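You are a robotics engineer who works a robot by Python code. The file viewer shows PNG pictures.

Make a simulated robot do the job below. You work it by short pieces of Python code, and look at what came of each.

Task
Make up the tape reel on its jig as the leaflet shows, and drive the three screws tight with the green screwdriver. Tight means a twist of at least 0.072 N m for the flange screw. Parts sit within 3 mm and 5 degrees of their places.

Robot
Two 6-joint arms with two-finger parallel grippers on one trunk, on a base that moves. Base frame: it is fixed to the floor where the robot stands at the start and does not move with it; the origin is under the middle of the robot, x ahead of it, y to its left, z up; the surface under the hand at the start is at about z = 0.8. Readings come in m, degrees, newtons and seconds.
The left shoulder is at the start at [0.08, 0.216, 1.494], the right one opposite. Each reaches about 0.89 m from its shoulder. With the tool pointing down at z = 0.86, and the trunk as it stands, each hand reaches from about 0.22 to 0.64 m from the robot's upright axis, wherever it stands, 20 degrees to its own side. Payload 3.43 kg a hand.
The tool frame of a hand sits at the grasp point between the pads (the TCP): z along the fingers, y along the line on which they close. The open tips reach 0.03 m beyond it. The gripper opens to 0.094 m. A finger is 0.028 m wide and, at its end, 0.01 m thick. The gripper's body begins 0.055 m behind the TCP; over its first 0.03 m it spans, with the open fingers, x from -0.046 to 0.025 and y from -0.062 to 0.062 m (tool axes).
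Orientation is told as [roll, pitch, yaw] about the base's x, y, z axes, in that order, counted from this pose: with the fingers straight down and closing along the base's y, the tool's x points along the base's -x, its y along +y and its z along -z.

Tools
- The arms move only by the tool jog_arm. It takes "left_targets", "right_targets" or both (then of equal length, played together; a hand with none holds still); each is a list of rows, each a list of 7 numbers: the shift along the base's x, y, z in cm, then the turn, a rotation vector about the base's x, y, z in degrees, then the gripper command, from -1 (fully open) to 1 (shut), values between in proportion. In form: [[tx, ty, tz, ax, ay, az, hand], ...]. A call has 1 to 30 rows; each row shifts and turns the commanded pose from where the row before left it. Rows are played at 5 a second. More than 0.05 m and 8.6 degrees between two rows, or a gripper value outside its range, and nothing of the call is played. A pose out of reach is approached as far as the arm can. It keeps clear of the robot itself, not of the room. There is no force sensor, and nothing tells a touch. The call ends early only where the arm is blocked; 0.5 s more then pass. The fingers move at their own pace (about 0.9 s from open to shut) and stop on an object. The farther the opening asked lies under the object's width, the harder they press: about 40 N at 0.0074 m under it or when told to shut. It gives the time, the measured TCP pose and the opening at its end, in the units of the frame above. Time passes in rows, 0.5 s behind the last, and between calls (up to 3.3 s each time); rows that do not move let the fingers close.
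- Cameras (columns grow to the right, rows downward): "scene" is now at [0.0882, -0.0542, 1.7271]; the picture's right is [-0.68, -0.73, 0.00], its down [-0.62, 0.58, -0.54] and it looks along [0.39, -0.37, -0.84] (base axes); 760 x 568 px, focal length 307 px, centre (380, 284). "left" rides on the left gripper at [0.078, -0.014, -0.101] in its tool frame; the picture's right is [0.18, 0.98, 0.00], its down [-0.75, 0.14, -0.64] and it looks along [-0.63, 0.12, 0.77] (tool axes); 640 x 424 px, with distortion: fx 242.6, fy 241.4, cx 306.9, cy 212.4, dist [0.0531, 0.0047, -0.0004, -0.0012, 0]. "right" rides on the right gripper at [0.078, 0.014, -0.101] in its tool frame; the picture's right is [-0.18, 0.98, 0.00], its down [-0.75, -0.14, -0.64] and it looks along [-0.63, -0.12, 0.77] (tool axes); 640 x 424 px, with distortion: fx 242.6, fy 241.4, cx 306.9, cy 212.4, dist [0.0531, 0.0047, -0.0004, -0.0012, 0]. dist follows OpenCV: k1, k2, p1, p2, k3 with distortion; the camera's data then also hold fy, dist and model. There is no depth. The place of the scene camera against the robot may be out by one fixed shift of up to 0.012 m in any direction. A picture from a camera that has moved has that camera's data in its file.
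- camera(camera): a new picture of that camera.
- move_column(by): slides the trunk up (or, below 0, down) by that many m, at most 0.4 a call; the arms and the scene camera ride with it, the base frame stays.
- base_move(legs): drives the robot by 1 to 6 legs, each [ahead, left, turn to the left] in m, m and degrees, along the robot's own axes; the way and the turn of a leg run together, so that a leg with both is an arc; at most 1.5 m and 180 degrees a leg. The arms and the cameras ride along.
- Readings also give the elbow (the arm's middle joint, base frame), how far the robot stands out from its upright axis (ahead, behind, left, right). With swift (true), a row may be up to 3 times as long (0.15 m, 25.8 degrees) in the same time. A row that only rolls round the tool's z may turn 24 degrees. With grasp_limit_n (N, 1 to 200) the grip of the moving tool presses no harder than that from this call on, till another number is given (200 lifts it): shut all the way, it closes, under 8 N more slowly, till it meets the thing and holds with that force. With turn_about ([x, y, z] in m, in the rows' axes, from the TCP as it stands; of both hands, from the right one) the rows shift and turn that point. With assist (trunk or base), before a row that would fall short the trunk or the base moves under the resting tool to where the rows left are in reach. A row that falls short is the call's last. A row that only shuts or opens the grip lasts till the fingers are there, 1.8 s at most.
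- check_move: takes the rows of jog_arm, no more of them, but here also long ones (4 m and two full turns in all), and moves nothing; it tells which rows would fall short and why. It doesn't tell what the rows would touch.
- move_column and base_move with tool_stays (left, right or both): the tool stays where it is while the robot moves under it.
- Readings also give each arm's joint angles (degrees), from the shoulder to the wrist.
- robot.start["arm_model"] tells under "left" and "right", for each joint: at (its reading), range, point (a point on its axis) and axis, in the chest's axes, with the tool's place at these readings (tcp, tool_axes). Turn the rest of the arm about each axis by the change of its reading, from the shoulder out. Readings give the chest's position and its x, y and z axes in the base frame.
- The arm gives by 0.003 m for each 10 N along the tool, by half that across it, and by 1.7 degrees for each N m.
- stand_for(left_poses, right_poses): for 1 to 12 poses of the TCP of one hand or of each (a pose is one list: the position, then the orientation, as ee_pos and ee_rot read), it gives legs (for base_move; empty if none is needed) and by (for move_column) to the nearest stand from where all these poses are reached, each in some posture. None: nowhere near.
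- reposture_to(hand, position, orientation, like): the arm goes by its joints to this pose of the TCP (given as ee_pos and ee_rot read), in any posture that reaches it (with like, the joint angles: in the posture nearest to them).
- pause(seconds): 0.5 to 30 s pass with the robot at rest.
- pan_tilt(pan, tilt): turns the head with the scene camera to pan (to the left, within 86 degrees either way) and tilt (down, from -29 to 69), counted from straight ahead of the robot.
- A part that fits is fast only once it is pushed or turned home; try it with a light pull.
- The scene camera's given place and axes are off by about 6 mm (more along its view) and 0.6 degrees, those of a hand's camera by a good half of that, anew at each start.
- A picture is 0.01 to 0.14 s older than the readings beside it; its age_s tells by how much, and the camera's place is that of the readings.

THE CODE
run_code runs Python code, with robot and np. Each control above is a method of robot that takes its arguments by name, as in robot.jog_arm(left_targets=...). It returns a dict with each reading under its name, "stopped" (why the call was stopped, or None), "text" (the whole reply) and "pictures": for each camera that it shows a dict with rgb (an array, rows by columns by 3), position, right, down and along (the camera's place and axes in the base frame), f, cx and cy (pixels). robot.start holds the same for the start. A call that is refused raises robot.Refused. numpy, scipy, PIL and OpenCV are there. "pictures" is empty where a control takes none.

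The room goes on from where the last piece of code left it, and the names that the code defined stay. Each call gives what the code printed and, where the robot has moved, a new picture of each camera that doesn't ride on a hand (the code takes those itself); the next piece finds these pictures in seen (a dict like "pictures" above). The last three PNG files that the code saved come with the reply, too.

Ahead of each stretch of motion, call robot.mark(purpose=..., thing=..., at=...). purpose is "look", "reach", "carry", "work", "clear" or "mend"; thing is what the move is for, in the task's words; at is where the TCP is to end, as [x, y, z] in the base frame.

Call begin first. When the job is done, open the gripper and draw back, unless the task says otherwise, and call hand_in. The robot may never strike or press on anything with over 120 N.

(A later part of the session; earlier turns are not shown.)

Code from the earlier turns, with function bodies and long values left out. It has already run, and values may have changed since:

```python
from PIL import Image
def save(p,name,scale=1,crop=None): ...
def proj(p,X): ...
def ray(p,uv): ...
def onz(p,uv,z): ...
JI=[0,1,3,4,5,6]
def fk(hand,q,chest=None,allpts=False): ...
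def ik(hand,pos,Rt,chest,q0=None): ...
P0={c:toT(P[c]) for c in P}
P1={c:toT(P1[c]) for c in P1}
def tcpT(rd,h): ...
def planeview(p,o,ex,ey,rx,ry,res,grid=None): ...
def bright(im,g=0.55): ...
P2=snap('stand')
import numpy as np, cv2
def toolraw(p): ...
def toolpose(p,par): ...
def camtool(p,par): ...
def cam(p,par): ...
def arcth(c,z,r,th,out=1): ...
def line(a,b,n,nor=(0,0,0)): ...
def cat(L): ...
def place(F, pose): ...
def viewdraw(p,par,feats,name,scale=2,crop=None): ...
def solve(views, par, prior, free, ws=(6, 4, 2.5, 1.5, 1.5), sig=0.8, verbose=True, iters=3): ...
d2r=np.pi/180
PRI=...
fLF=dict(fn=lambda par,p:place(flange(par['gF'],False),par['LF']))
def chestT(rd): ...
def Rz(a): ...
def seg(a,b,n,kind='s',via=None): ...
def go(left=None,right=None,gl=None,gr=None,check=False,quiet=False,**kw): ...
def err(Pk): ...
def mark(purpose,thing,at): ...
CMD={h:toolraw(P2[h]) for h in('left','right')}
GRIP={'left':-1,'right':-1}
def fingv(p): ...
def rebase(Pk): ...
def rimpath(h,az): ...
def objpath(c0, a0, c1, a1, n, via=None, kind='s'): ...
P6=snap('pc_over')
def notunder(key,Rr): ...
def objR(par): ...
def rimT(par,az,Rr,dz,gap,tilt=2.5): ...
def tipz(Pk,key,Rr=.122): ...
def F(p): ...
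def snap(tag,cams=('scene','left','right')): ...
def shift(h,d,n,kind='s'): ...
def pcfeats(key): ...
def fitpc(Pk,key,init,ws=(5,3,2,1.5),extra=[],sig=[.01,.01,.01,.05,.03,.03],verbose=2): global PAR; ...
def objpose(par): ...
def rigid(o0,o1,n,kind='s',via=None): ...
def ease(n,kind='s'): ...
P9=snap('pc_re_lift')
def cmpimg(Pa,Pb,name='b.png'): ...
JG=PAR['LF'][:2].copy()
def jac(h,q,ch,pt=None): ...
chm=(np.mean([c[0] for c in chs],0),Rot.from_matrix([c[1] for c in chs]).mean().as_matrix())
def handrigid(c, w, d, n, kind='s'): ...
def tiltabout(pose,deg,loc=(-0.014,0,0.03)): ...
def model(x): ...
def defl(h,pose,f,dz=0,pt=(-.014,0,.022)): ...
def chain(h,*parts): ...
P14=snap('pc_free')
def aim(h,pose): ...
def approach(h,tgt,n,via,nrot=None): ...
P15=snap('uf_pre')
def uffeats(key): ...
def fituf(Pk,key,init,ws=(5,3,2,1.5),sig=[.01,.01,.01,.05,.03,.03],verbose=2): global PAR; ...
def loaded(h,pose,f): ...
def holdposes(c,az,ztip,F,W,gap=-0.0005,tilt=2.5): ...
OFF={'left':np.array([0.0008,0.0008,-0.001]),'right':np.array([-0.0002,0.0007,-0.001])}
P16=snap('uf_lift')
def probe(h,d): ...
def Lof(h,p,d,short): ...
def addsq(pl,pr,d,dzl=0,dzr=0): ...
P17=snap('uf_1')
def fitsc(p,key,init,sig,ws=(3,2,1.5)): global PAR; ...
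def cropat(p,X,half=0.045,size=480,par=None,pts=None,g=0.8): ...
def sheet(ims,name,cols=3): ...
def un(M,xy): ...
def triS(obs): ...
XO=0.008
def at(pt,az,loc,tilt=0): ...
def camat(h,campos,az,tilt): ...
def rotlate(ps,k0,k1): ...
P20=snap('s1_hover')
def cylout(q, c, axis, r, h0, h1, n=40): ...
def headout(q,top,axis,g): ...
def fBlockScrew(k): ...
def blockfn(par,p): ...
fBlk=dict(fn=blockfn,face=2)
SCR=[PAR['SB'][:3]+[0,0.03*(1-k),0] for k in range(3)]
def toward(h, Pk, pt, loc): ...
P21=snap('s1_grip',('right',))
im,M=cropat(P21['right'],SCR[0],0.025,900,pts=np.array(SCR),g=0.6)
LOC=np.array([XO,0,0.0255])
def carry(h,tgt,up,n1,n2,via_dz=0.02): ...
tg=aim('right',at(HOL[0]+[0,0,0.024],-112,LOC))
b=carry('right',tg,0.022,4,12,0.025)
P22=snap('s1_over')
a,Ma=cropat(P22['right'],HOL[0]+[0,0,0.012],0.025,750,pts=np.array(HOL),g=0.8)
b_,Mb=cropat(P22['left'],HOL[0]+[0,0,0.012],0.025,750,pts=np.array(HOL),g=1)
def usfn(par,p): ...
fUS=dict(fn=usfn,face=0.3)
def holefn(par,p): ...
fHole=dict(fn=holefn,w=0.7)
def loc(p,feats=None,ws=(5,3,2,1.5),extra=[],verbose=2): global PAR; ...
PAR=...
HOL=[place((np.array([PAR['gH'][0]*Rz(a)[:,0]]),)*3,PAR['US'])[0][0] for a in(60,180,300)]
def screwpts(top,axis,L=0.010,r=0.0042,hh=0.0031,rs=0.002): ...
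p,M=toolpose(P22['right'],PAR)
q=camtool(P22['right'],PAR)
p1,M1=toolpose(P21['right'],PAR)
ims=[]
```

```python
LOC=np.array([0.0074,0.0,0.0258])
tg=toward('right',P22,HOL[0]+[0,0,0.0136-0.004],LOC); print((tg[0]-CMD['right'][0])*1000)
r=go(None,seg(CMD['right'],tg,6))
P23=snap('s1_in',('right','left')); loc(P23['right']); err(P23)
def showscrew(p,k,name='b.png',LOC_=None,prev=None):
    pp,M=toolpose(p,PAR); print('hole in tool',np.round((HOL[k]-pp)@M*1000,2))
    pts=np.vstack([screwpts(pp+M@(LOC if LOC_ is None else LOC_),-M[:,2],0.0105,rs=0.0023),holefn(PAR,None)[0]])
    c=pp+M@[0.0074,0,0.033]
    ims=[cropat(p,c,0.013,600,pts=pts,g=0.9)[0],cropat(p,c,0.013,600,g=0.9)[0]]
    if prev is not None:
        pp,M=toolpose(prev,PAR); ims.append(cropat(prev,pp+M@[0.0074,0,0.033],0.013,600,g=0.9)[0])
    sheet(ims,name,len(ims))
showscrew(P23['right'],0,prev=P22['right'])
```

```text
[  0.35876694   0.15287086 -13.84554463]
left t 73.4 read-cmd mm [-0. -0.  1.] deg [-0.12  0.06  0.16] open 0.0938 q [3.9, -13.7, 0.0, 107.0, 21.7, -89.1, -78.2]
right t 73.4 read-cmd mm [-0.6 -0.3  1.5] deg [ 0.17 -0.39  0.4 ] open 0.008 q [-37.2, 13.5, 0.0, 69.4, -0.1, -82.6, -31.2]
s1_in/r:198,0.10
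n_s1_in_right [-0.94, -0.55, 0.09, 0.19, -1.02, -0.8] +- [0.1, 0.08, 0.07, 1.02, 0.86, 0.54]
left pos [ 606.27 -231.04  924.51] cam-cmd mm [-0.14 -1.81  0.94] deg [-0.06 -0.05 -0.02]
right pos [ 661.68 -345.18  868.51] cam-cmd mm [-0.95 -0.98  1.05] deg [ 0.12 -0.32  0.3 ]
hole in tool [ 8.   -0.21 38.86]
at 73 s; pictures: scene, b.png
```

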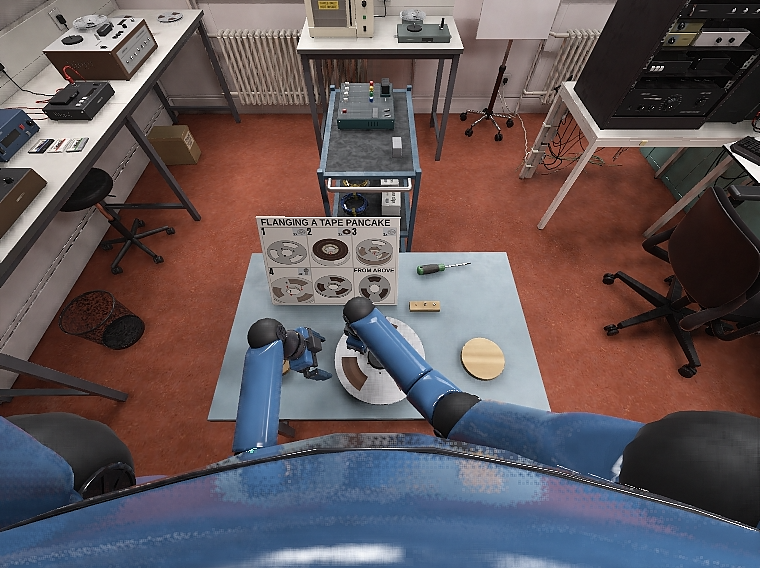

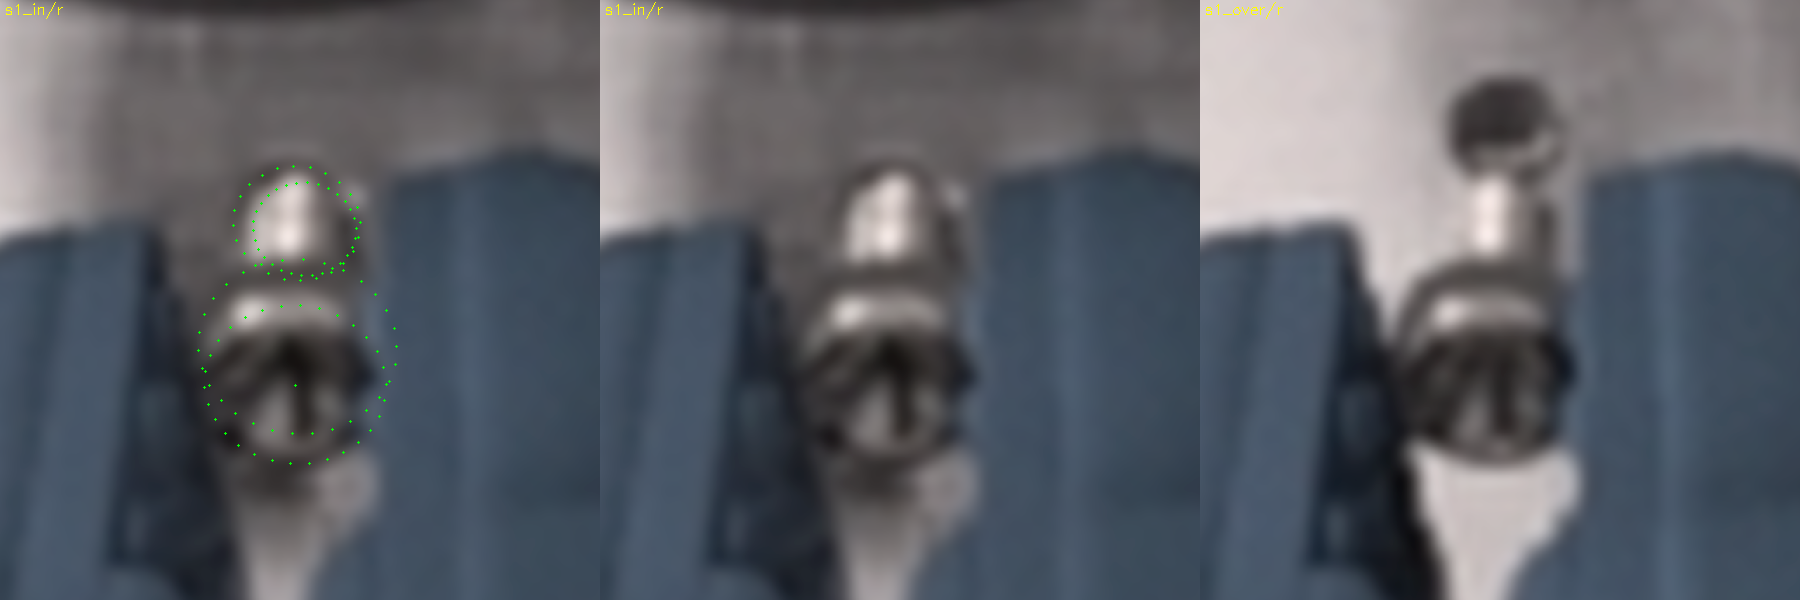

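```python
p=P21['right']; PRI['n_s1_grip_right']=(0,[.001]*3+[.08*d2r]*3)
PAR=solve([(p,[fBlk])],PAR,PRI,['n_s1_grip_right'],ws=(5,3,2,1.5),verbose=2)
p1,M1=toolpose(p,PAR); print('at grip',(SCR[0]-p1)@M1*1000, 'block top in tool',(SCR[0]*[1,1,0]+[0,0,PAR['SB'][3]]-p1)@M1*1000)
# views in the tool's y=0 plane
ims=[]
for pk in(P21['right'],P22['right'],P23['right']):
    q=camtool(pk,PAR); ims.append(bright(planeview(q,(0.0097,0,0),(0,1,0),(0,0,1),(-0.007,0.007),(0.018,0.048),0.00003,0.002),0.8))
Image.fromarray(np.hstack(ims)).save('a.png')
# leaflet icon
q=cam(P2['left'],PAR); up=np.array([0.977-0.823,0,1.082-0.8]); up/=np.linalg.norm(up); nrm=np.cross(up,[0,1,0])
d=ray(q,(497,237))[0]; o=np.array([0.823,0,0.8]); X=q['position']+d*((o-q['position'])@nrm)/(d@nrm)
Image.fromarray(bright(planeview(q,X,(0,-1,0),-up,(-0.02,0.02),(-0.022,0.022),0.00005),0.7)).save('b.png')
```

```text
s1_grip/r:40,0.10
n_s1_grip_right [-0.81, -0.0, 0.0, -0.01, 0.05, -0.12] +- [0.13, 1.0, 0.49, 1.39, 1.39, 1.3]
at grip [ 7.49070287e+00 -2.08335574e-02  2.58206650e+01] block top in tool [ 7.54379926  0.05854936 35.43030157]
at 73 s; pictures: a.png, b.png
```

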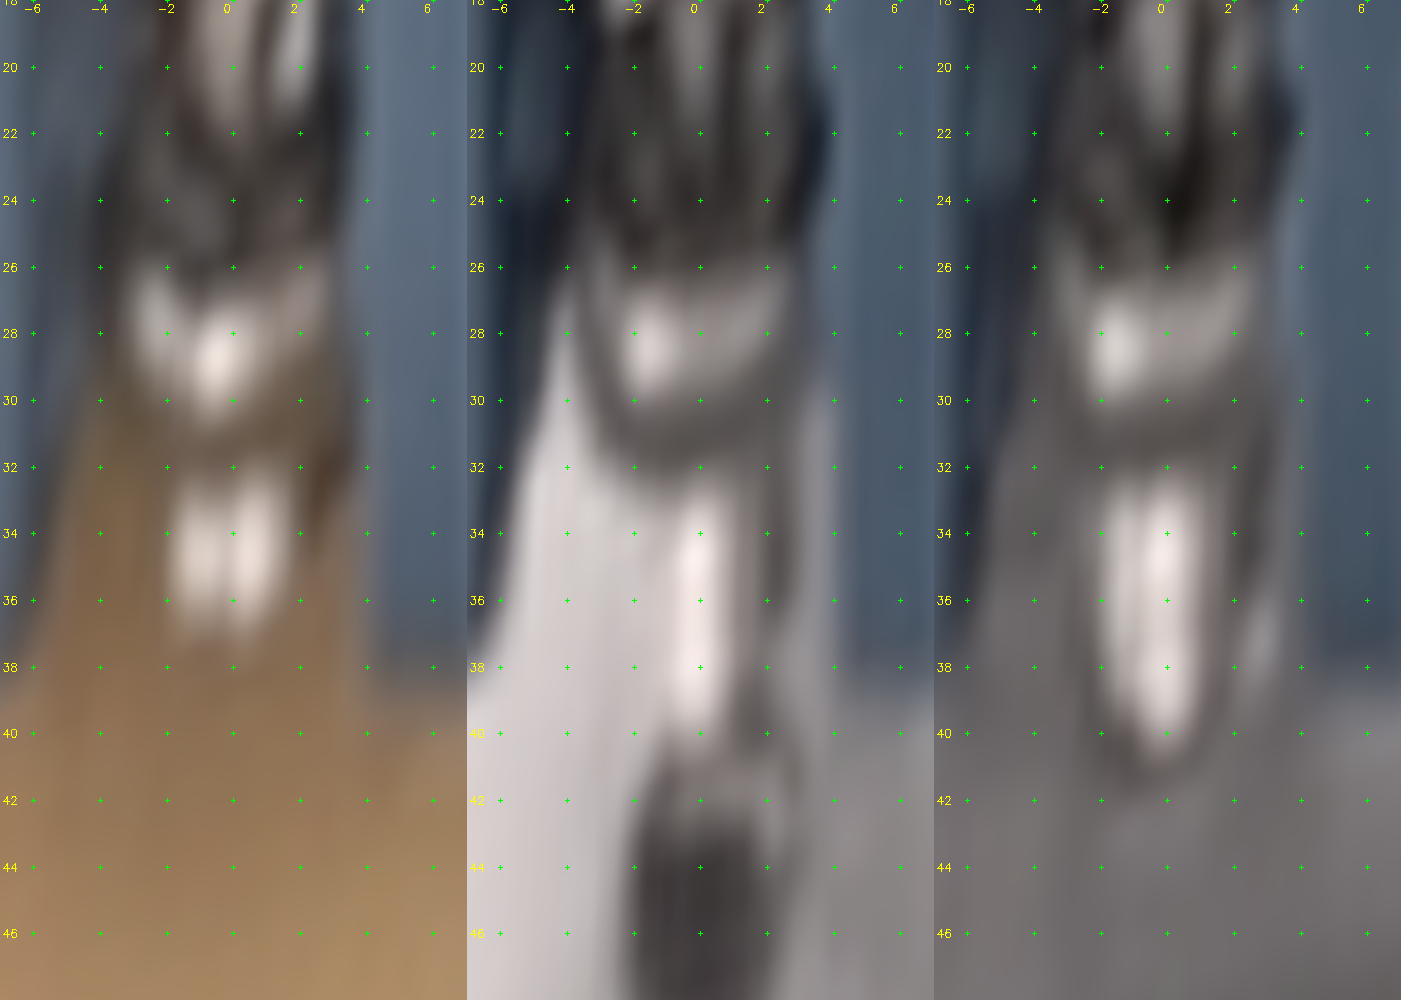

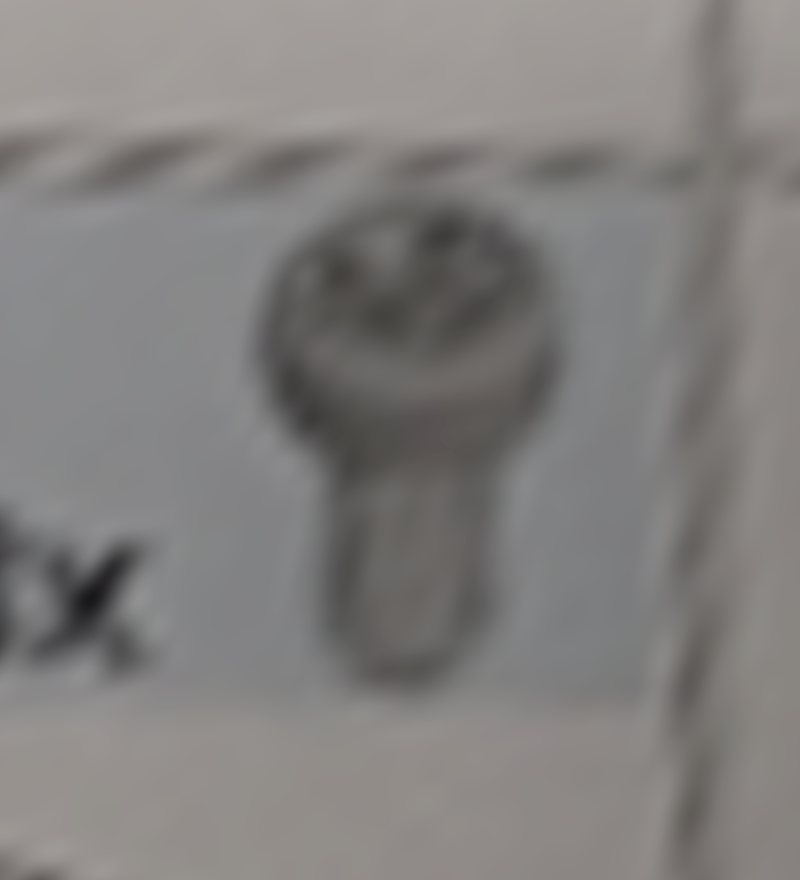

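```python
def turnposes(h,loc,deg,n,dz=0,kind='trap',start=None,d=(0,0,0)):
    p,M=start or CMD[h]; c=p+M@np.array(loc); out=[]
    for s in ease(n,kind):
        N=Rz(deg*s)@M; out.append((c+np.array([0,0,dz*s])+np.array(d)*s-N@np.array(loc),N))
    return out
b=turnposes('right',[0.0075,0,0.038],-46,8,dz=0.001)
mark('work','the first flange screw',b[-1][0])
r=go(None,b)
P24=snap('s1_turn',('right','left')); loc(P24['right']); err(P24)
showscrew(P24['right'],0,prev=P23['right'])
Image.fromarray(cropat(P24['left'],HOL[0]+[0,0,0.008],0.025,750,pts=np.array(HOL),g=1)[0]).save('a.png')
```

```text
left t 75.3 read-cmd mm [0.4 0.3 0.8] deg [-0.14  0.15  0.12] open 0.0938 q [3.9, -13.7, 0.0, 107.1, 21.7, -89.1, -78.2]
right t 75.3 read-cmd mm [-0.8  1.6  0.8] deg [ 0.13 -0.05  0.4 ] open 0.008 q [-36.4, 13.7, 0.0, 69.2, 0.0, -82.7, 13.9]
s1_turn/r:162,0.10
n_s1_turn_right [-1.42, -1.94, -0.62, -0.38, -1.26, -1.57] +- [0.16, 0.1, 0.1, 0.92, 1.1, 1.11]
left pos [ 606.68 -230.79  924.32] cam-cmd mm [ 0.27 -1.55  0.75] deg [-0.07 -0.02 -0.02]
right pos [ 665.02 -348.68  868.59] cam-cmd mm [-1.75 -0.33  0.13] deg [ 0.1  -0.06  0.4 ]
hole in tool [ 7.   -1.44 38.96]
at 75 s; pictures: scene, b.png, a.png
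```

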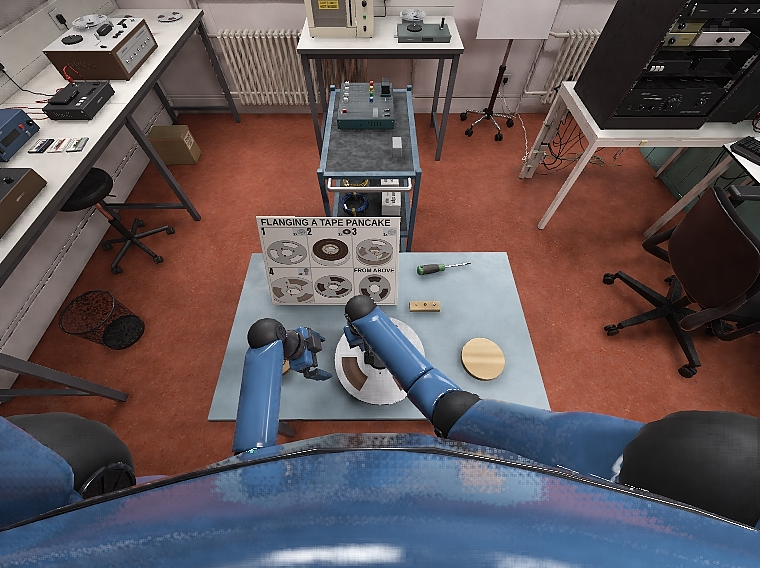

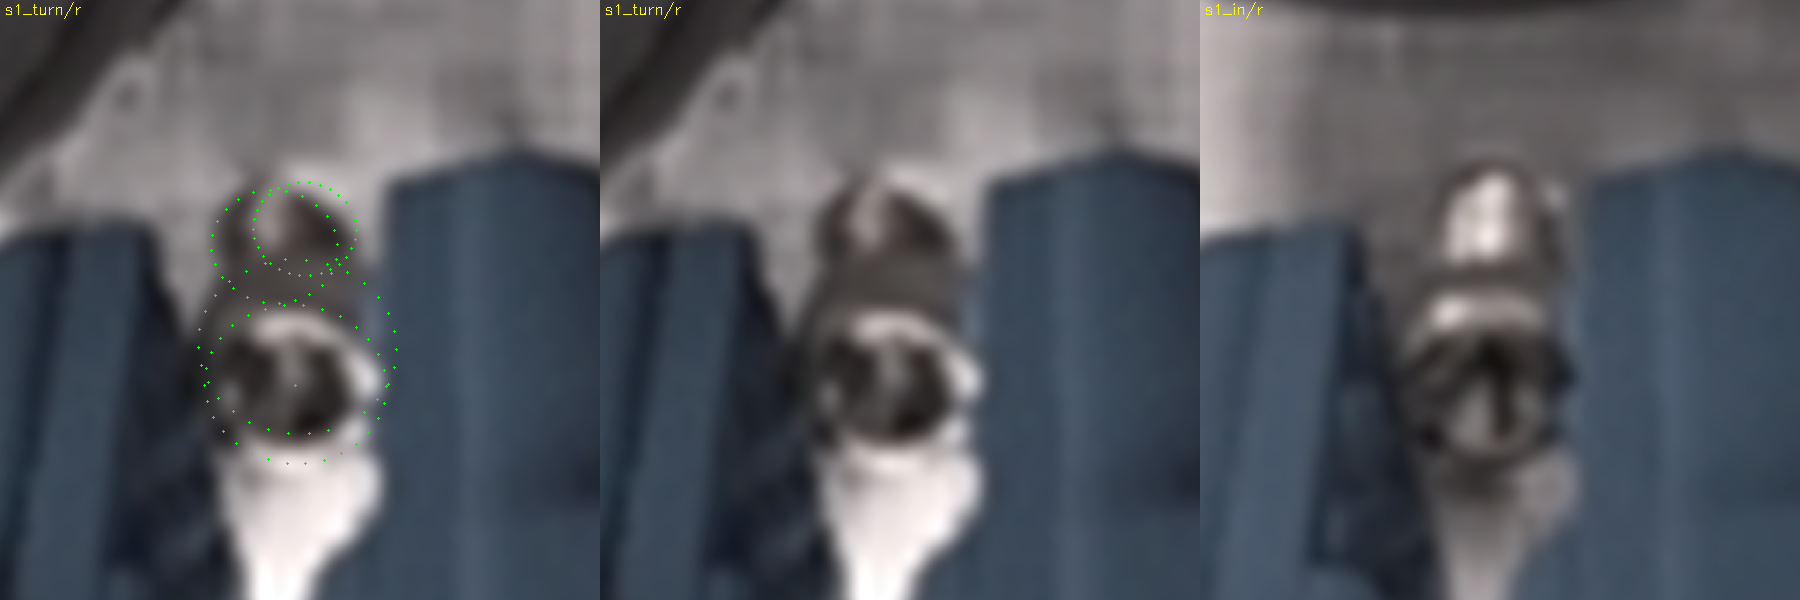

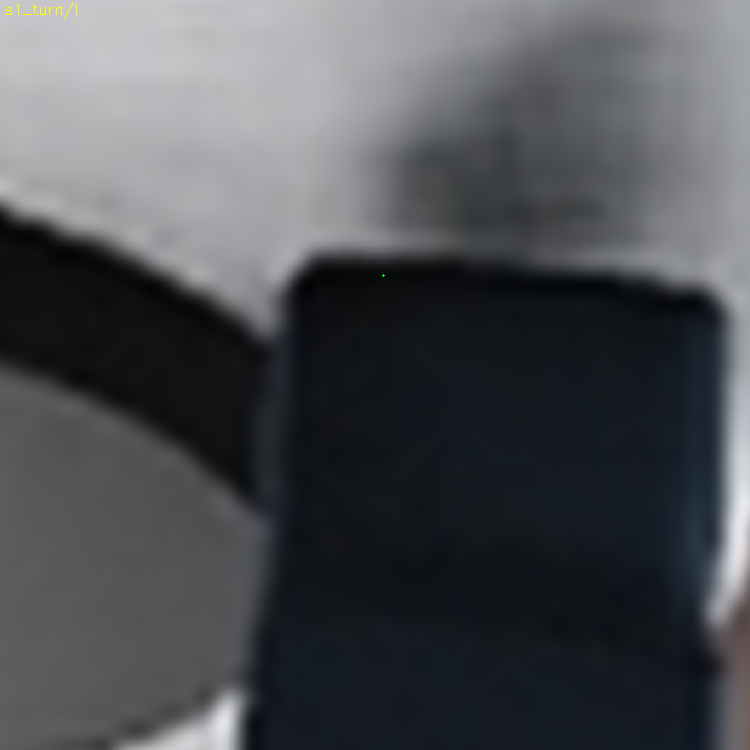

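```python
def stretch(im,lo=2,hi=99):
    a,b=np.percentile(im,lo),np.percentile(im,hi); return np.clip((im.astype(float)-a)/(b-a)*255,0,255).astype(np.uint8)
ims=[]
for pk in(P22['right'],P23['right'],P24['right']):
    im=pk['rgb'][148:182,286:316]; ims.append(cv2.resize(bright(stretch(im),0.75),None,fx=20,fy=20,interpolation=cv2.INTER_CUBIC))
Image.fromarray(np.hstack(ims)).save('a.png')
save(P24['right'],'b.png',4,(180,60,420,240))
np.set_printoptions(linewidth=200)
print(P24['right']['rgb'][156:168,294:310].mean(-1).astype(int))
print(P23['right']['rgb'][156:168,294:310].mean(-1).astype(int))
p,M=toolpose(P24['right'],PAR); print(proj(cam(P24['right'],PAR),np.array([HOL[0],p+M@[0.0074,0,0.039],p+M@[0.0074,0,0.029]])))
```

```text
[[139 128 116 108 108 109 121 126 129 129 137 152 160 167 166 166]
 [146 137 128 105 101 113 144 166 167 162 160 163 168 167 153 139]
 [154 145 141 106  88 116 140 171 180 181 180 175 169 133  87  73]
 [151 143 108  69  97 128 105  90 122 165 184 172 162 105  57  53]
 [134 108  64  61 113 121  87  54  56  93 135 158 153  98  59  58]
 [130  85  50  71 122 128  88  58  40  43  84 142 144  93  60  60]
 [129  79  45  54  97 116  78  53  40  34  52 105 133  92  61  61]
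 [122  84  48  51  75  79  63  56  52  49  57  93 124  89  63  62]
 [124  96  58  55  60  58  62  66  69  67  67  79  94  79  64  63]
 [120  79  53  54  55  58  62  66  69  71  69  73  76  75  64  63]
 [103  62  51  57  58  57  58  60  65  69  72  76  82  74  63  63]
 [ 78  52  63  71  81  90  91  87  79  63  62  73  90  76  64  62]]
[[ 96  92  86  85  91  96  94  96  96  90  86  84  83  88  95 103]
 [ 95  92  85  79  74  67  82  88  79  85  86  84  79  82  85  87]
 [ 87  85  80  69  67  92 158 163 101  77  97  99  84  76  65  61]
 [ 82  82  80  70 115 161 208 192 119  86 101 125  91  72  60  58]
 [ 83  83  73  85 150 169 201 176 113  83  77  96  86  72  63  62]
 [ 85  83  76 105 176 186 212 184 121  85  55  68  84  72  64  64]
 [ 82  82  82 113 181 194 231 188 123  85  56  66  83  75  66  64]
 [ 69  75  90 117 167 155 174 139  99  79  57  56  79  76  67  65]
 [ 72  73  79  83  94  80  83  74  67  67  62  58  75  78  67  68]
 [ 73  67  62  66  67  66  67  68  66  66  65  68  75  80  71  68]
 [ 68  63  72 105 113 105 102 105  99  84  74  77  83  79  71  70]
 [ 62  68 111 184 185 148 133 130 133 120  92  79  90  80  71  70]]
[[299.1369425  162.65872475]
 [301.26263333 161.68929074]
 [300.78264786 169.78806494]]
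at 75 s; pictures: a.png, b.png
```

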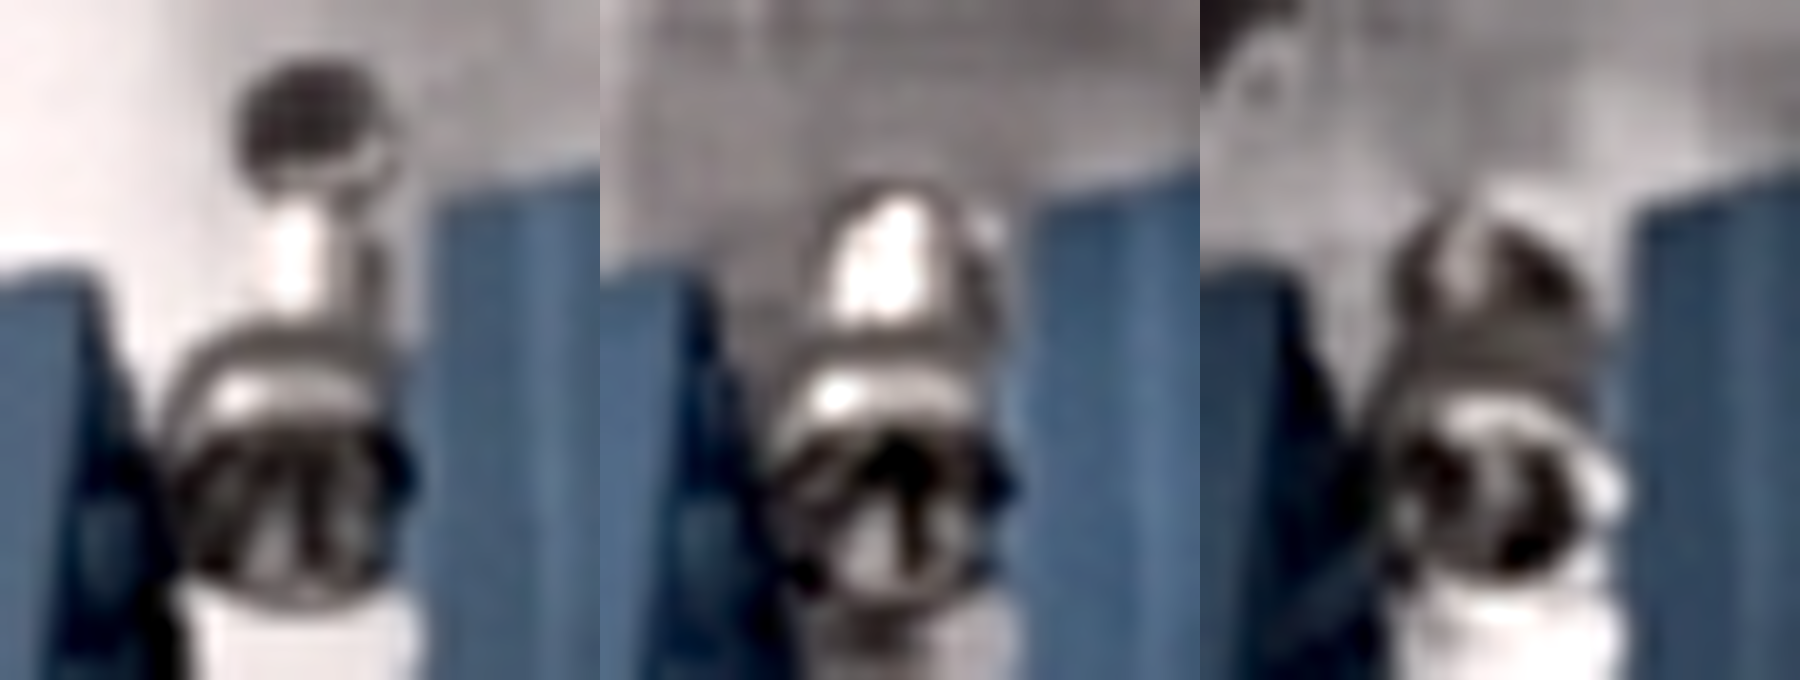

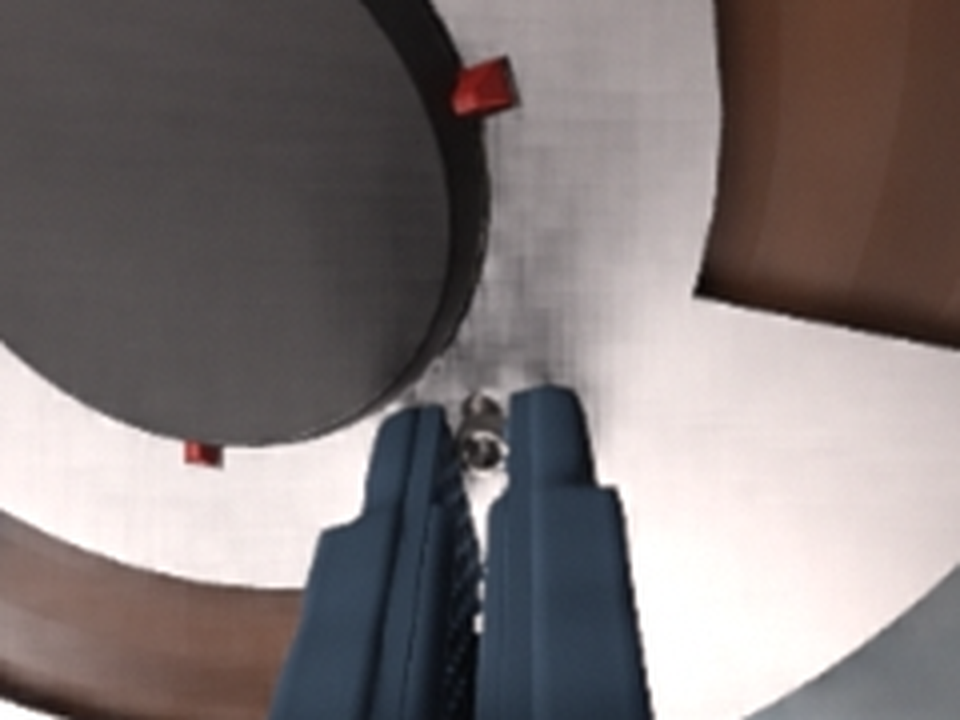

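```python
POST=[np.array([*(JG+0.048*Rz(a)[:2,0]),0.8283]) for a in(60,180,300)]
def ring(c,r,n=24): return arcth(c,c[2],r,np.linspace(0,2*np.pi,n,endpoint=False))[0]
ims=[]
for p,k in((P17['left'],1),(P17['left'],2),(P16['left'],1),(P9['right'],1),(P6['left'],0),(P14['left'],0),(P22['right'],0),(P22['right'],1),(P22['right'],2)):
    q=cam(p,PAR); print(p['tag'],k,np.round(proj(q,POST[k]),1),np.round(q['position'],3))
    ims.append(stretch(planeview(q,POST[k],(0,-1,0),(-1,0,0),(-0.007,0.007),(-0.007,0.007),0.00003,0.002),0.5,99.5)[:466,:466])
sheet(ims,'a.png',3)
```

```text
uf_1 1 [507.1  79. ] [ 0.491 -0.438  0.969]
uf_1 2 [468. 201.] [ 0.491 -0.438  0.969]
uf_lift 1 [1200.8 -805.1] [ 0.526 -0.505  0.965]
code57:3: RuntimeWarning: divide by zero encountered in divide
  a,b=np.percentile(im,lo),np.percentile(im,hi); return np.clip((im.astype(float)-a)/(b-a)*255,0,255).astype(np.uint8)
code57:3: RuntimeWarning: invalid value encountered in divide
  a,b=np.percentile(im,lo),np.percentile(im,hi); return np.clip((im.astype(float)-a)/(b-a)*255,0,255).astype(np.uint8)
code57:3: RuntimeWarning: invalid value encountered in cast
  a,b=np.percentile(im,lo),np.percentile(im,hi); return np.clip((im.astype(float)-a)/(b-a)*255,0,255).astype(np.uint8)
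pc_re_lift 1 [134.3 140.1] [ 0.472 -0.335  0.975]
pc_over 0 [294.9 228.5] [ 0.724 -0.208  0.976]
pc_free 0 [267.  220.7] [ 0.832 -0.286  0.998]
s1_over 0 [302.5 154.3] [ 0.615 -0.412  0.976]
s1_over 1 [386.7   1.5] [ 0.615 -0.412  0.976]
s1_over 2 [203.1  10.6] [ 0.615 -0.412  0.976]
at 75 s; pictures: a.png
```

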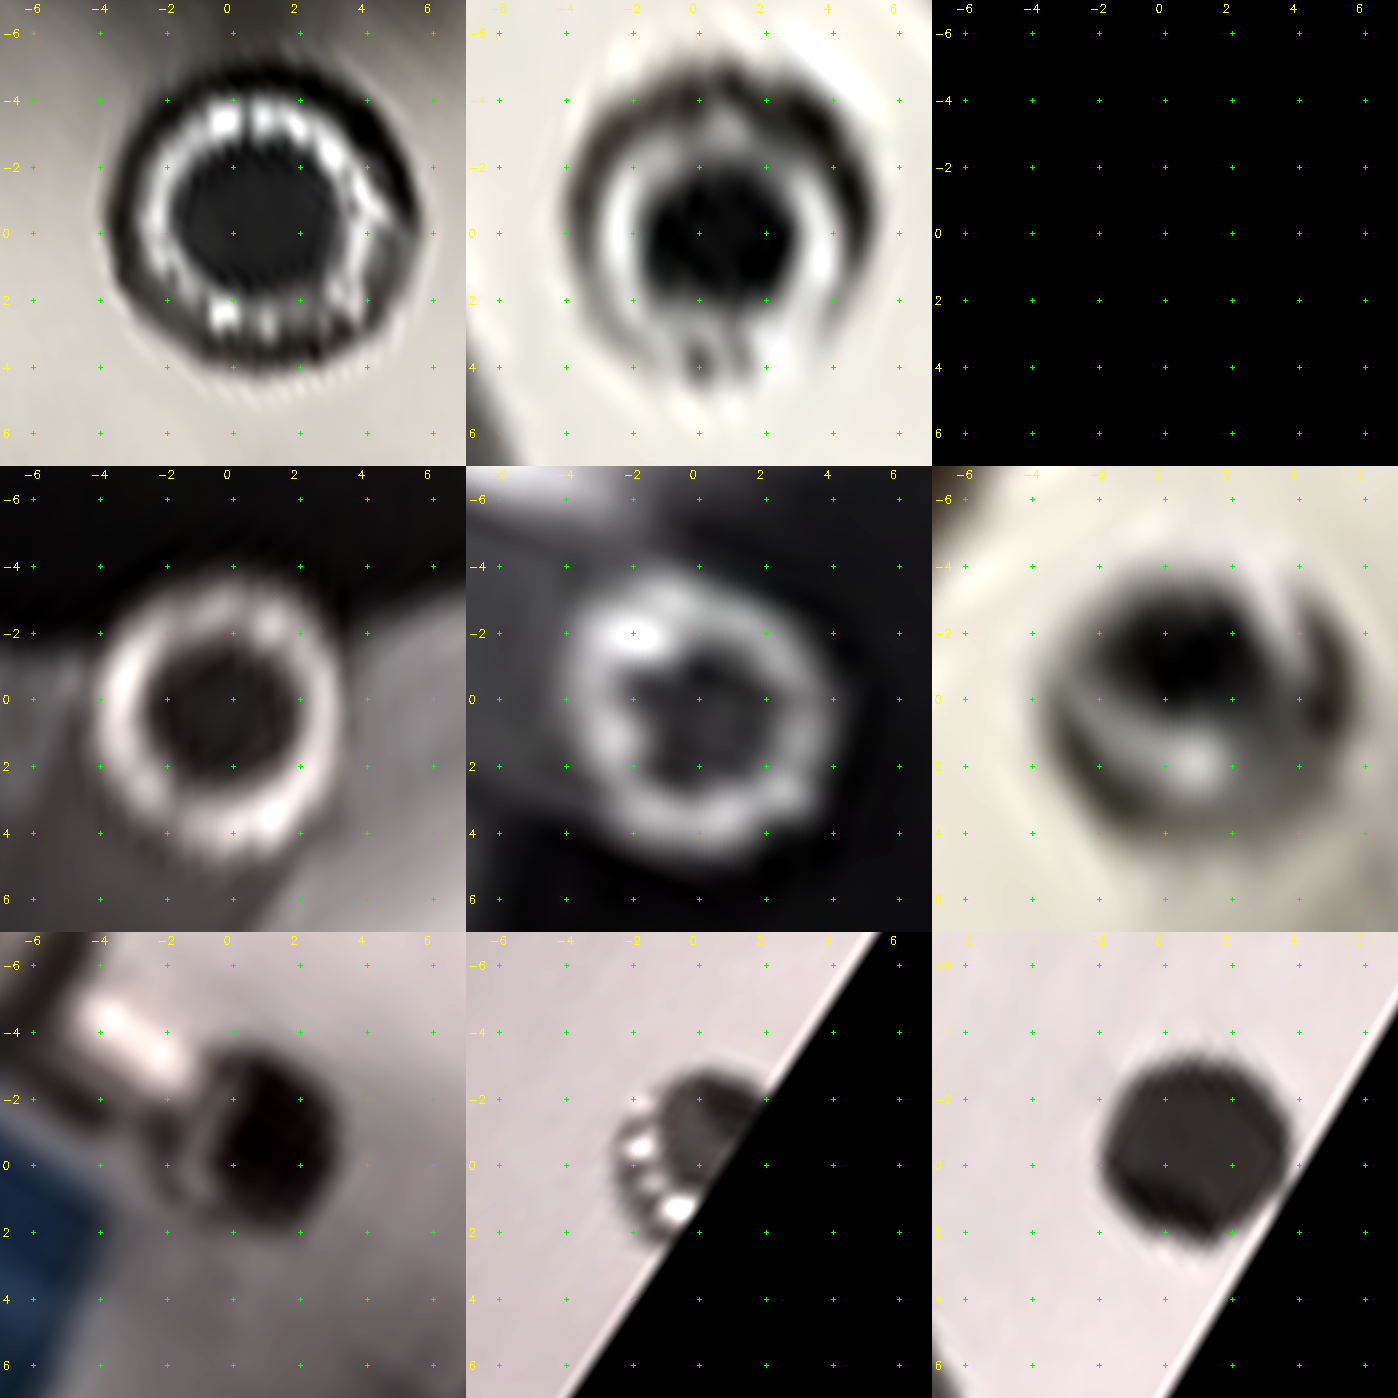

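```python
def allmeas(p,h=None):
    h=h or p['cam']; c=p['cmd'][h]; rd=p['rd']
    a=toolraw(p)[0]-c[0]; b=tcpT(rd,h)[0]-c[0]; f=fk(h,rd[h+'_joint angles'],chm)[0]-c[0]; v=toolpose(p,PAR)[0]-c[0]
    qc,_=ik(h,*c,chm,rd[h+'_joint angles'])
    print(p['tag'],'pic',np.round(a*1000,1),'read',np.round(b*1000,1),'fk',np.round(f*1000,1),'vision',np.round(v*1000,1),'dq',np.round((np.array(rd[h+'_joint angles'])-qc)[JI],2),'chest',np.round((chestT(rd)[0]-chm[0])*1000,1))
for Pk in(P15,P20,P21,P22,P23,P24): allmeas(Pk['right'])
for Pk in(P22,P23,P24): allmeas(Pk['left'])
fT=dict(fn=lambda par,p:arcth(par['ST2'],par['ST2'][2],par['ST2'][3],np.radians(np.arange(0,360,3.)),0),minstr=3)
for Pk in(P22,P23,P24):
    PAR['ST2']=np.array([*PAR['US'][:2],0.839,0.0336]); PRI['ST2']=(PAR['ST2'].copy(),[.002,.002,1e-5,.002])
    solve([(Pk['right'],[fT])],PAR,PRI,['ST2'],ws=(2,1.5,1))
viewdraw(P24['right'],PAR,[fUS,fHole,fT],'a.png',3,(60,0,560,280));
```

```text
uf_pre pic [ 0.3  0.6 -1.6] read [-0.   1.1 -0.6] fk [0.5 1.1 0. ] vision [-0.1  1.  -1.2] dq [-0.01 -0.07  0.1   0.33 -0.    0.05] chest [-0.6  0.4 -0.9]
s1_hover pic [ 0.   0.3 -1.9] read [-1.1  0.7 -1.1] fk [-0.4  0.5 -0.8] vision [-0.7 -0.3 -2.3] dq [ 0.09  0.   -0.16  0.4   0.17 -0.29] chest [-0.8 -0.1 -1.6]
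s1_grip pic [-0.1 -0.8 -2. ] read [ 0.9  0.8 -1.1] fk [-0.   0.8 -0.3] vision [-1.  -0.8 -2. ] dq [ 0.02 -0.52  0.87  0.29  0.16 -0.32] chest [-0.6 -0.1 -1.6]
s1_over pic [ 0.8 -0.3 -2. ] read [-0.4 -0.3 -1.4] fk [ 0.3  0.6 -0.9] vision [-0.9 -1.6 -2.4] dq [-0.05 -0.12  0.01 -0.01  0.52 -0.25] chest [-0.5 -0.1 -1.6]
s1_in pic [-0.  -0.4  1. ] read [-0.6 -0.3  1.5] fk [0.  1.1 1.7] vision [-1.  -1.   1.1] dq [-0.16 -0.15  0.53 -0.11 -0.07 -0.14] chest [-1.9 -0.1 -1.3]
s1_turn pic [-0.3  1.6  0.8] read [-0.8  1.6  0.8] fk [-0.   1.2  1.1] vision [-1.8 -0.3  0.1] dq [-0.13 -0.06  0.29 -0.01 -0.03 -0.27] chest [ 0.4 -0.8 -0.4]
s1_over pic [-0.5 -0.7 -0.5] read [ 0.6 -0.1  0.5] fk [0.4 0.  1.5] vision [0.  0.1 0. ] dq [ 0.1   0.1   0.15  0.15 -0.36  0.14] chest [-0.5 -0.1 -1.6]
s1_in pic [-0.1 -1.8  0.9] read [-0. -0.  1.] fk [0.  0.  0.9] vision [-0.1 -1.8  0.9] dq [ 0.1   0.1   0.05  0.15 -0.36  0.14] chest [-1.9 -0.1 -1.3]
s1_turn pic [ 0.3 -1.6  0.7] read [0.4 0.3 0.8] fk [0.4 0.  1.5] vision [ 0.3 -1.6  0.7] dq [ 0.1   0.1   0.15  0.15 -0.36  0.14] chest [ 0.4 -0.8 -0.4]
s1_over/r:77,0.29
ST2 [635.45, -393.79, 839.0, 33.76] +- [0.09, 0.08, 0.01, 0.06]
s1_in/r:70,0.26
ST2 [635.39, -393.94, 839.0, 33.69] +- [0.08, 0.08, 0.01, 0.06]
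s1_turn/r:104,0.10
ST2 [634.64, -394.77, 839.0, 33.55] +- [0.06, 0.06, 0.01, 0.05]
at 75 s; pictures: a.png
```

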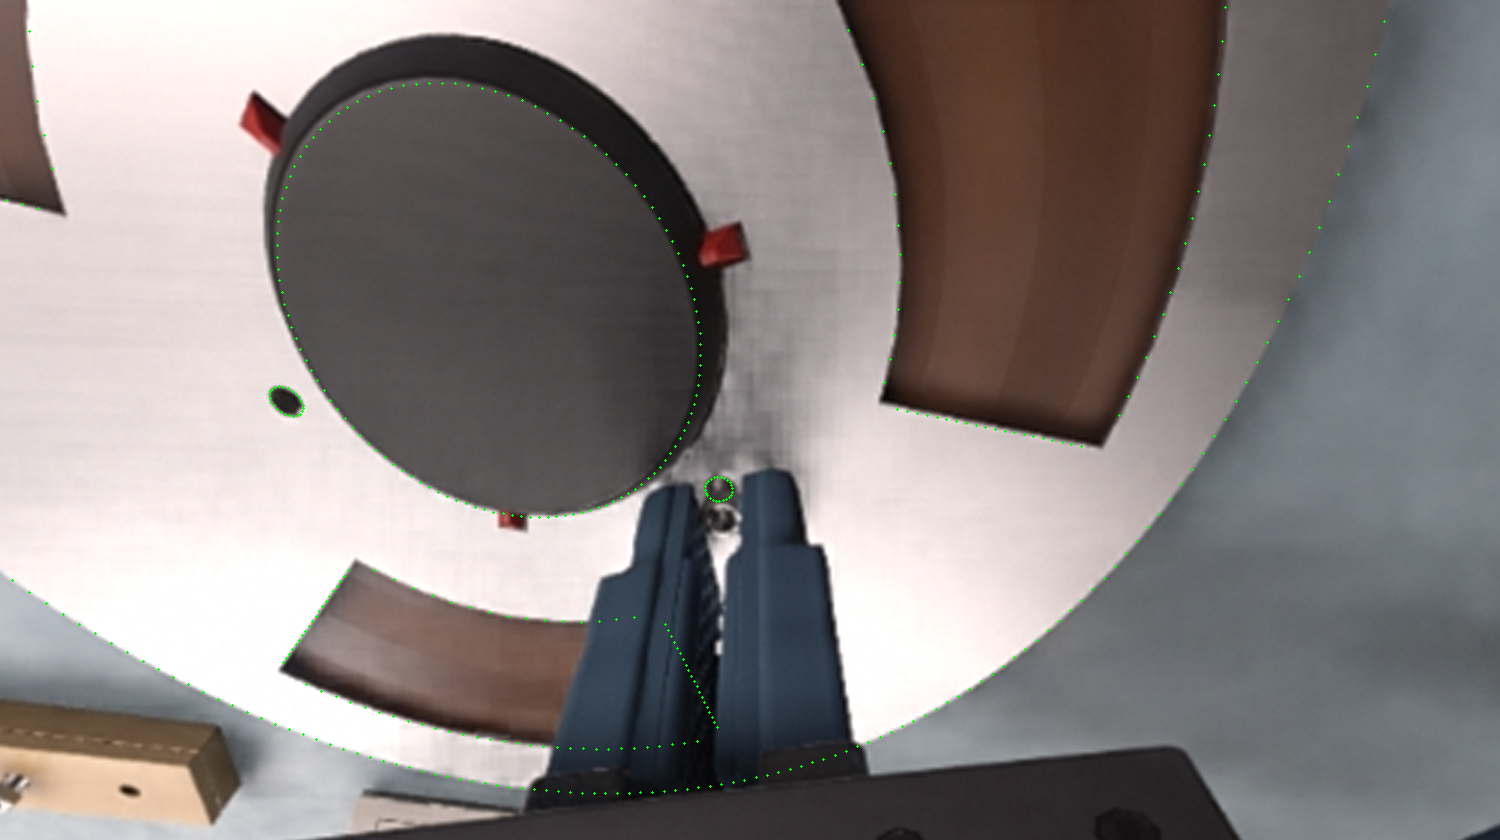

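```python
PAR['SP2']=np.array([0.6352,-0.394,0.839,0.0336]); PRI['SP2']=(PAR['SP2'].copy(),[.001,.001,.001,.001])
fSp=dict(fn=lambda par,p:arcth(par['SP2'],par['SP2'][2],par['SP2'][3],np.radians(np.arange(0,360,3.)),0),minstr=3)
PAR['PO']=np.array([0,0,0.8282,0,0.048,0.0025]); PRI['PO']=(PAR['PO'].copy(),[.001,.001,.001,.02,.001,.0005])
def postc(par,k): o=par['PO']; return np.array([*(par['SP2'][:2]+o[:2]+o[4]*Rz(60+120*k+np.degrees(o[3]))[:2,0]),o[2]])
def fPost(ks): return dict(fn=lambda par,p:cat([arcth(postc(par,k),par['PO'][2],par['PO'][5],np.radians(np.arange(0,360,15.)),0) for k in ks]),minstr=15)
ufv=lambda key: notunder(key,0.137)
pcs=[dict(f,vis=ufv('U17')) for f in pcfeats('P14')]
vs=[(P17['left'],[fSp,fPost([1,2])]+pcs),(P9['right'],[fSp,fPost([1]),dict(fLF,vis=notunder('P9',0.126))]),(P1['left'],[fSp,fPost([0,1,2]),fLF]),(P0['right'],[fSp,fLF]),
    (P6['left'],[fPost([0]),dict(fLF,vis=notunder('PT',0.126))]),(P6['right'],[fSp,fLF]),(P14['right'],[fSp,fPost([1])]+list(pcfeats('P14'))),(P14['left'],[fSp]+list(pcfeats('P14')))]
ks=['n_%s_%s'%(p['tag'],p['cam']) for p,_ in vs]
for k in ks: PRI[k]=(0,[.0008]*3+[.08*d2r]*3)
PRI['LF']=(PAR['LF'].copy(),[.001,.001,.0005,.01]); PRI['P14']=(np.r_[PAR['P14'][:4],0,0],[.001,.001,.0005,.01,1e-4,1e-4])
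PAR=solve(vs,PAR,PRI,['SP2','PO','LF','P14']+ks,ws=(2.5,1.5,1.2,1.0),verbose=1)
ims=[cropat(p,postc(PAR,k),0.008,400,pts=fPost([k])['fn'](PAR,p)[0])[0] for p,k in((P17['left'],1),(P17['left'],2),(P9['right'],1),(P6['left'],0),(P1['left'],1),(P14['right'],1))]
sheet(ims,'a.png',3)
```

```text
uf_1/l:487,0.19 pc_re_lift/r:180,0.21 mid/l:356,0.10 start/r:265,0.10 pc_over/l:32,0.12 pc_over/r:22,0.15 pc_free/r:327,0.10 pc_free/l:328,0.10
SP2 [635.42, -393.95, 839.4, 33.6] +- [0.3, 0.28, 0.25, 0.06]
PO [-0.15, -0.09, 827.89, -0.98, 47.83, 2.32] +- [0.22, 0.13, 0.32, 2.57, 0.14, 0.07]
LF [635.21, -393.98, 817.26, -0.96] +- [0.3, 0.28, 0.26, 1.16]
P14 [635.22, -394.2, 828.36, 8.17, 0.0, 0.01] +- [0.29, 0.28, 0.26, 3.62, 0.1, 0.1]
at 75 s; pictures: a.png
```

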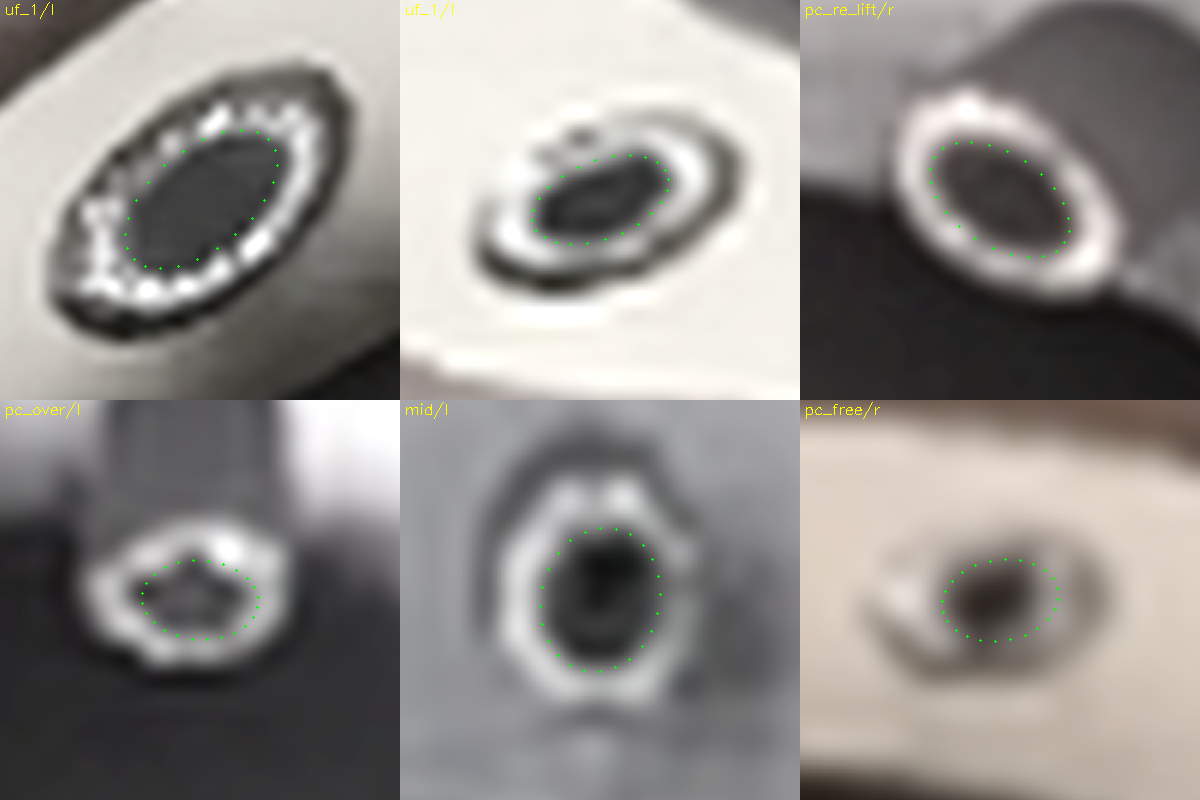

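```python
PAR['PO'][:2]=[-0.00008,-0.00005]; PAR['PO'][4]=0.0479
POST=[postc(PAR,k) for k in range(3)]
def loc(p,ws=(4,2.5,1.5,1.2),verbose=0,holes=True,more=[]):
    global PAR
    k='n_%s_%s'%(p['tag'],p['cam']); PRI[k]=(0,[.0012]*3+[.08*d2r]*3)
    PRI['US']=(np.array([*PAR['SP2'][:2],0.8297,0,0,0]),[.0007,.0007,1e-5,.01,1e-5,1e-5])
    PAR=solve([(p,[fUS,fSp]+([fHole] if holes else [])+more)],PAR,PRI,[k,'US'],ws=ws,verbose=verbose)
    p['US']=PAR['US'].copy(); print(p['tag'],'flange-spindle',np.round((PAR['US'][:2]-PAR['SP2'][:2])*1000,2),'deg',round(np.degrees(PAR['US'][3]),2))
def holec(k,us=None): return place((np.array([0.048*Rz(60+120*k)[:,0]]),)*3,PAR['US'] if us is None else us)[0][0]
def report(p,k,LOC_=None):
    pp,M=toolpose(p,PAR); tip=pp+M@np.array([*(LOC if LOC_ is None else LOC_)[:2],0.039])
    print('  post in tool',np.round((POST[k]-pp)@M*1000,2),'hole in tool',np.round((holec(k,p['US'])-pp)@M*1000,2),'axis-post (u,v)',np.round((tip-POST[k])[:2]*1000,2),'hole-post',np.round((holec(k,p['US'])-POST[k])[:2]*1000,2))
for Pk in(P22,P23,P24): loc(Pk['right']); report(Pk['right'],0); allmeas(Pk['right'])
viewdraw(P22['right'],PAR,[fSp],'a.png',4,(200,0,400,180));
```

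```text
s1_over flange-spindle [-0.38 -0.2 ] deg -0.17
  post in tool [ 7.03 -0.33 51.06] hole in tool [ 7.19 -0.22 49.24] axis-post (u,v) [-0.5  -0.26] hole-post [-0.17 -0.11]
s1_over pic [ 0.8 -0.3 -2. ] read [-0.4 -0.3 -1.4] fk [ 0.3  0.6 -0.9] vision [-0.9 -1.7 -2.3] dq [-0.05 -0.12  0.01 -0.01  0.52 -0.25] chest [-0.5 -0.1 -1.6]
s1_in flange-spindle [-0.31 -0.09] deg -0.15
  post in tool [ 7.94 -0.32 40.68] hole in tool [ 7.97 -0.23 38.87] axis-post (u,v) [-0.11  0.62] hole-post [-0.1   0.01]
s1_in pic [-0.  -0.4  1. ] read [-0.6 -0.3  1.5] fk [0.  1.1 1.7] vision [-0.9 -0.9  1.1] dq [-0.16 -0.15  0.53 -0.11 -0.07 -0.14] chest [-1.9 -0.1 -1.3]
s1_turn flange-spindle [0.21 0.51] deg 0.06
  post in tool [ 7.75 -1.89 40.74] hole in tool [ 7.24 -1.35 38.93] axis-post (u,v) [-0.4   1.88] hole-post [0.26 0.69]
s1_turn pic [-0.3  1.6  0.8] read [-0.8  1.6  0.8] fk [-0.   1.2  1.1] vision [-1.   0.5  0.2] dq [-0.13 -0.06  0.29 -0.01 -0.03 -0.27] chest [ 0.4 -0.8 -0.4]
at 75 s; pictures: a.png
```

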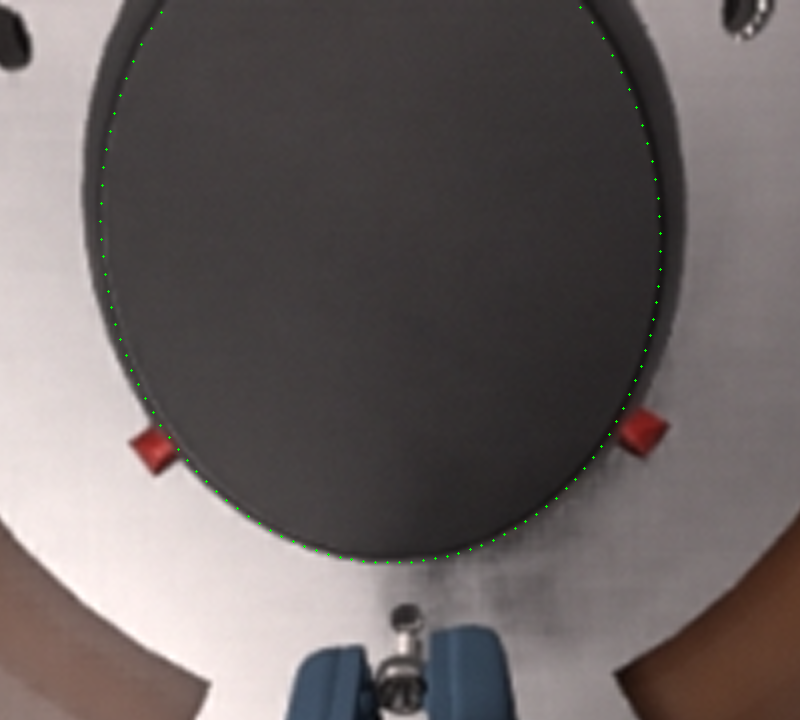

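```python
b=turnposes('right',[0.0075,0,0.038],30,6,dz=0.0015)
mark('mend','the first flange screw',b[-1][0])
r=go(None,b)
P25=snap('s1_back',('right',)); loc(P25['right']); report(P25['right'],0); allmeas(P25['right'])
def zoomrow(ps,name='a.png',box=(286,148,316,182),s=18):
    Image.fromarray(np.hstack([cv2.resize(bright(stretch(pk['rgb'][box[1]:box[3],box[0]:box[2]]),0.75),None,fx=s,fy=s,interpolation=cv2.INTER_CUBIC) for pk in ps])).save(name)
zoomrow([P23['right'],P24['right'],P25['right']])
```

```text
left t 76.7 read-cmd mm [1.4 0.1 0.8] deg [-0.14  0.15  0.12] open 0.0938 q [3.9, -13.7, 0.0, 107.1, 21.7, -89.1, -78.2]
right t 76.7 read-cmd mm [ 0.2  0.7 -2.1] deg [ 0.11 -0.34 -0.1 ] open 0.008 q [-36.9, 13.6, 0.0, 69.3, -0.1, -82.6, -15.0]
s1_back flange-spindle [-0.02  0.79] deg 0.02
  post in tool [ 8.08 -0.46 40.06] hole in tool [ 7.29  0.09 38.26] axis-post (u,v) [0.06 0.82] hole-post [0.05 0.96]
s1_back pic [ 0.9  0.8 -0.5] read [ 0.2  0.7 -2.1] fk [ 0.1  0.7 -0.6] vision [-0.7 -0.7 -2. ] dq [-0.12 -0.09  0.02 -0.11  0.38  0.32] chest [ 0.8 -0.9 -0.4]
at 77 s; pictures: scene, a.png
```

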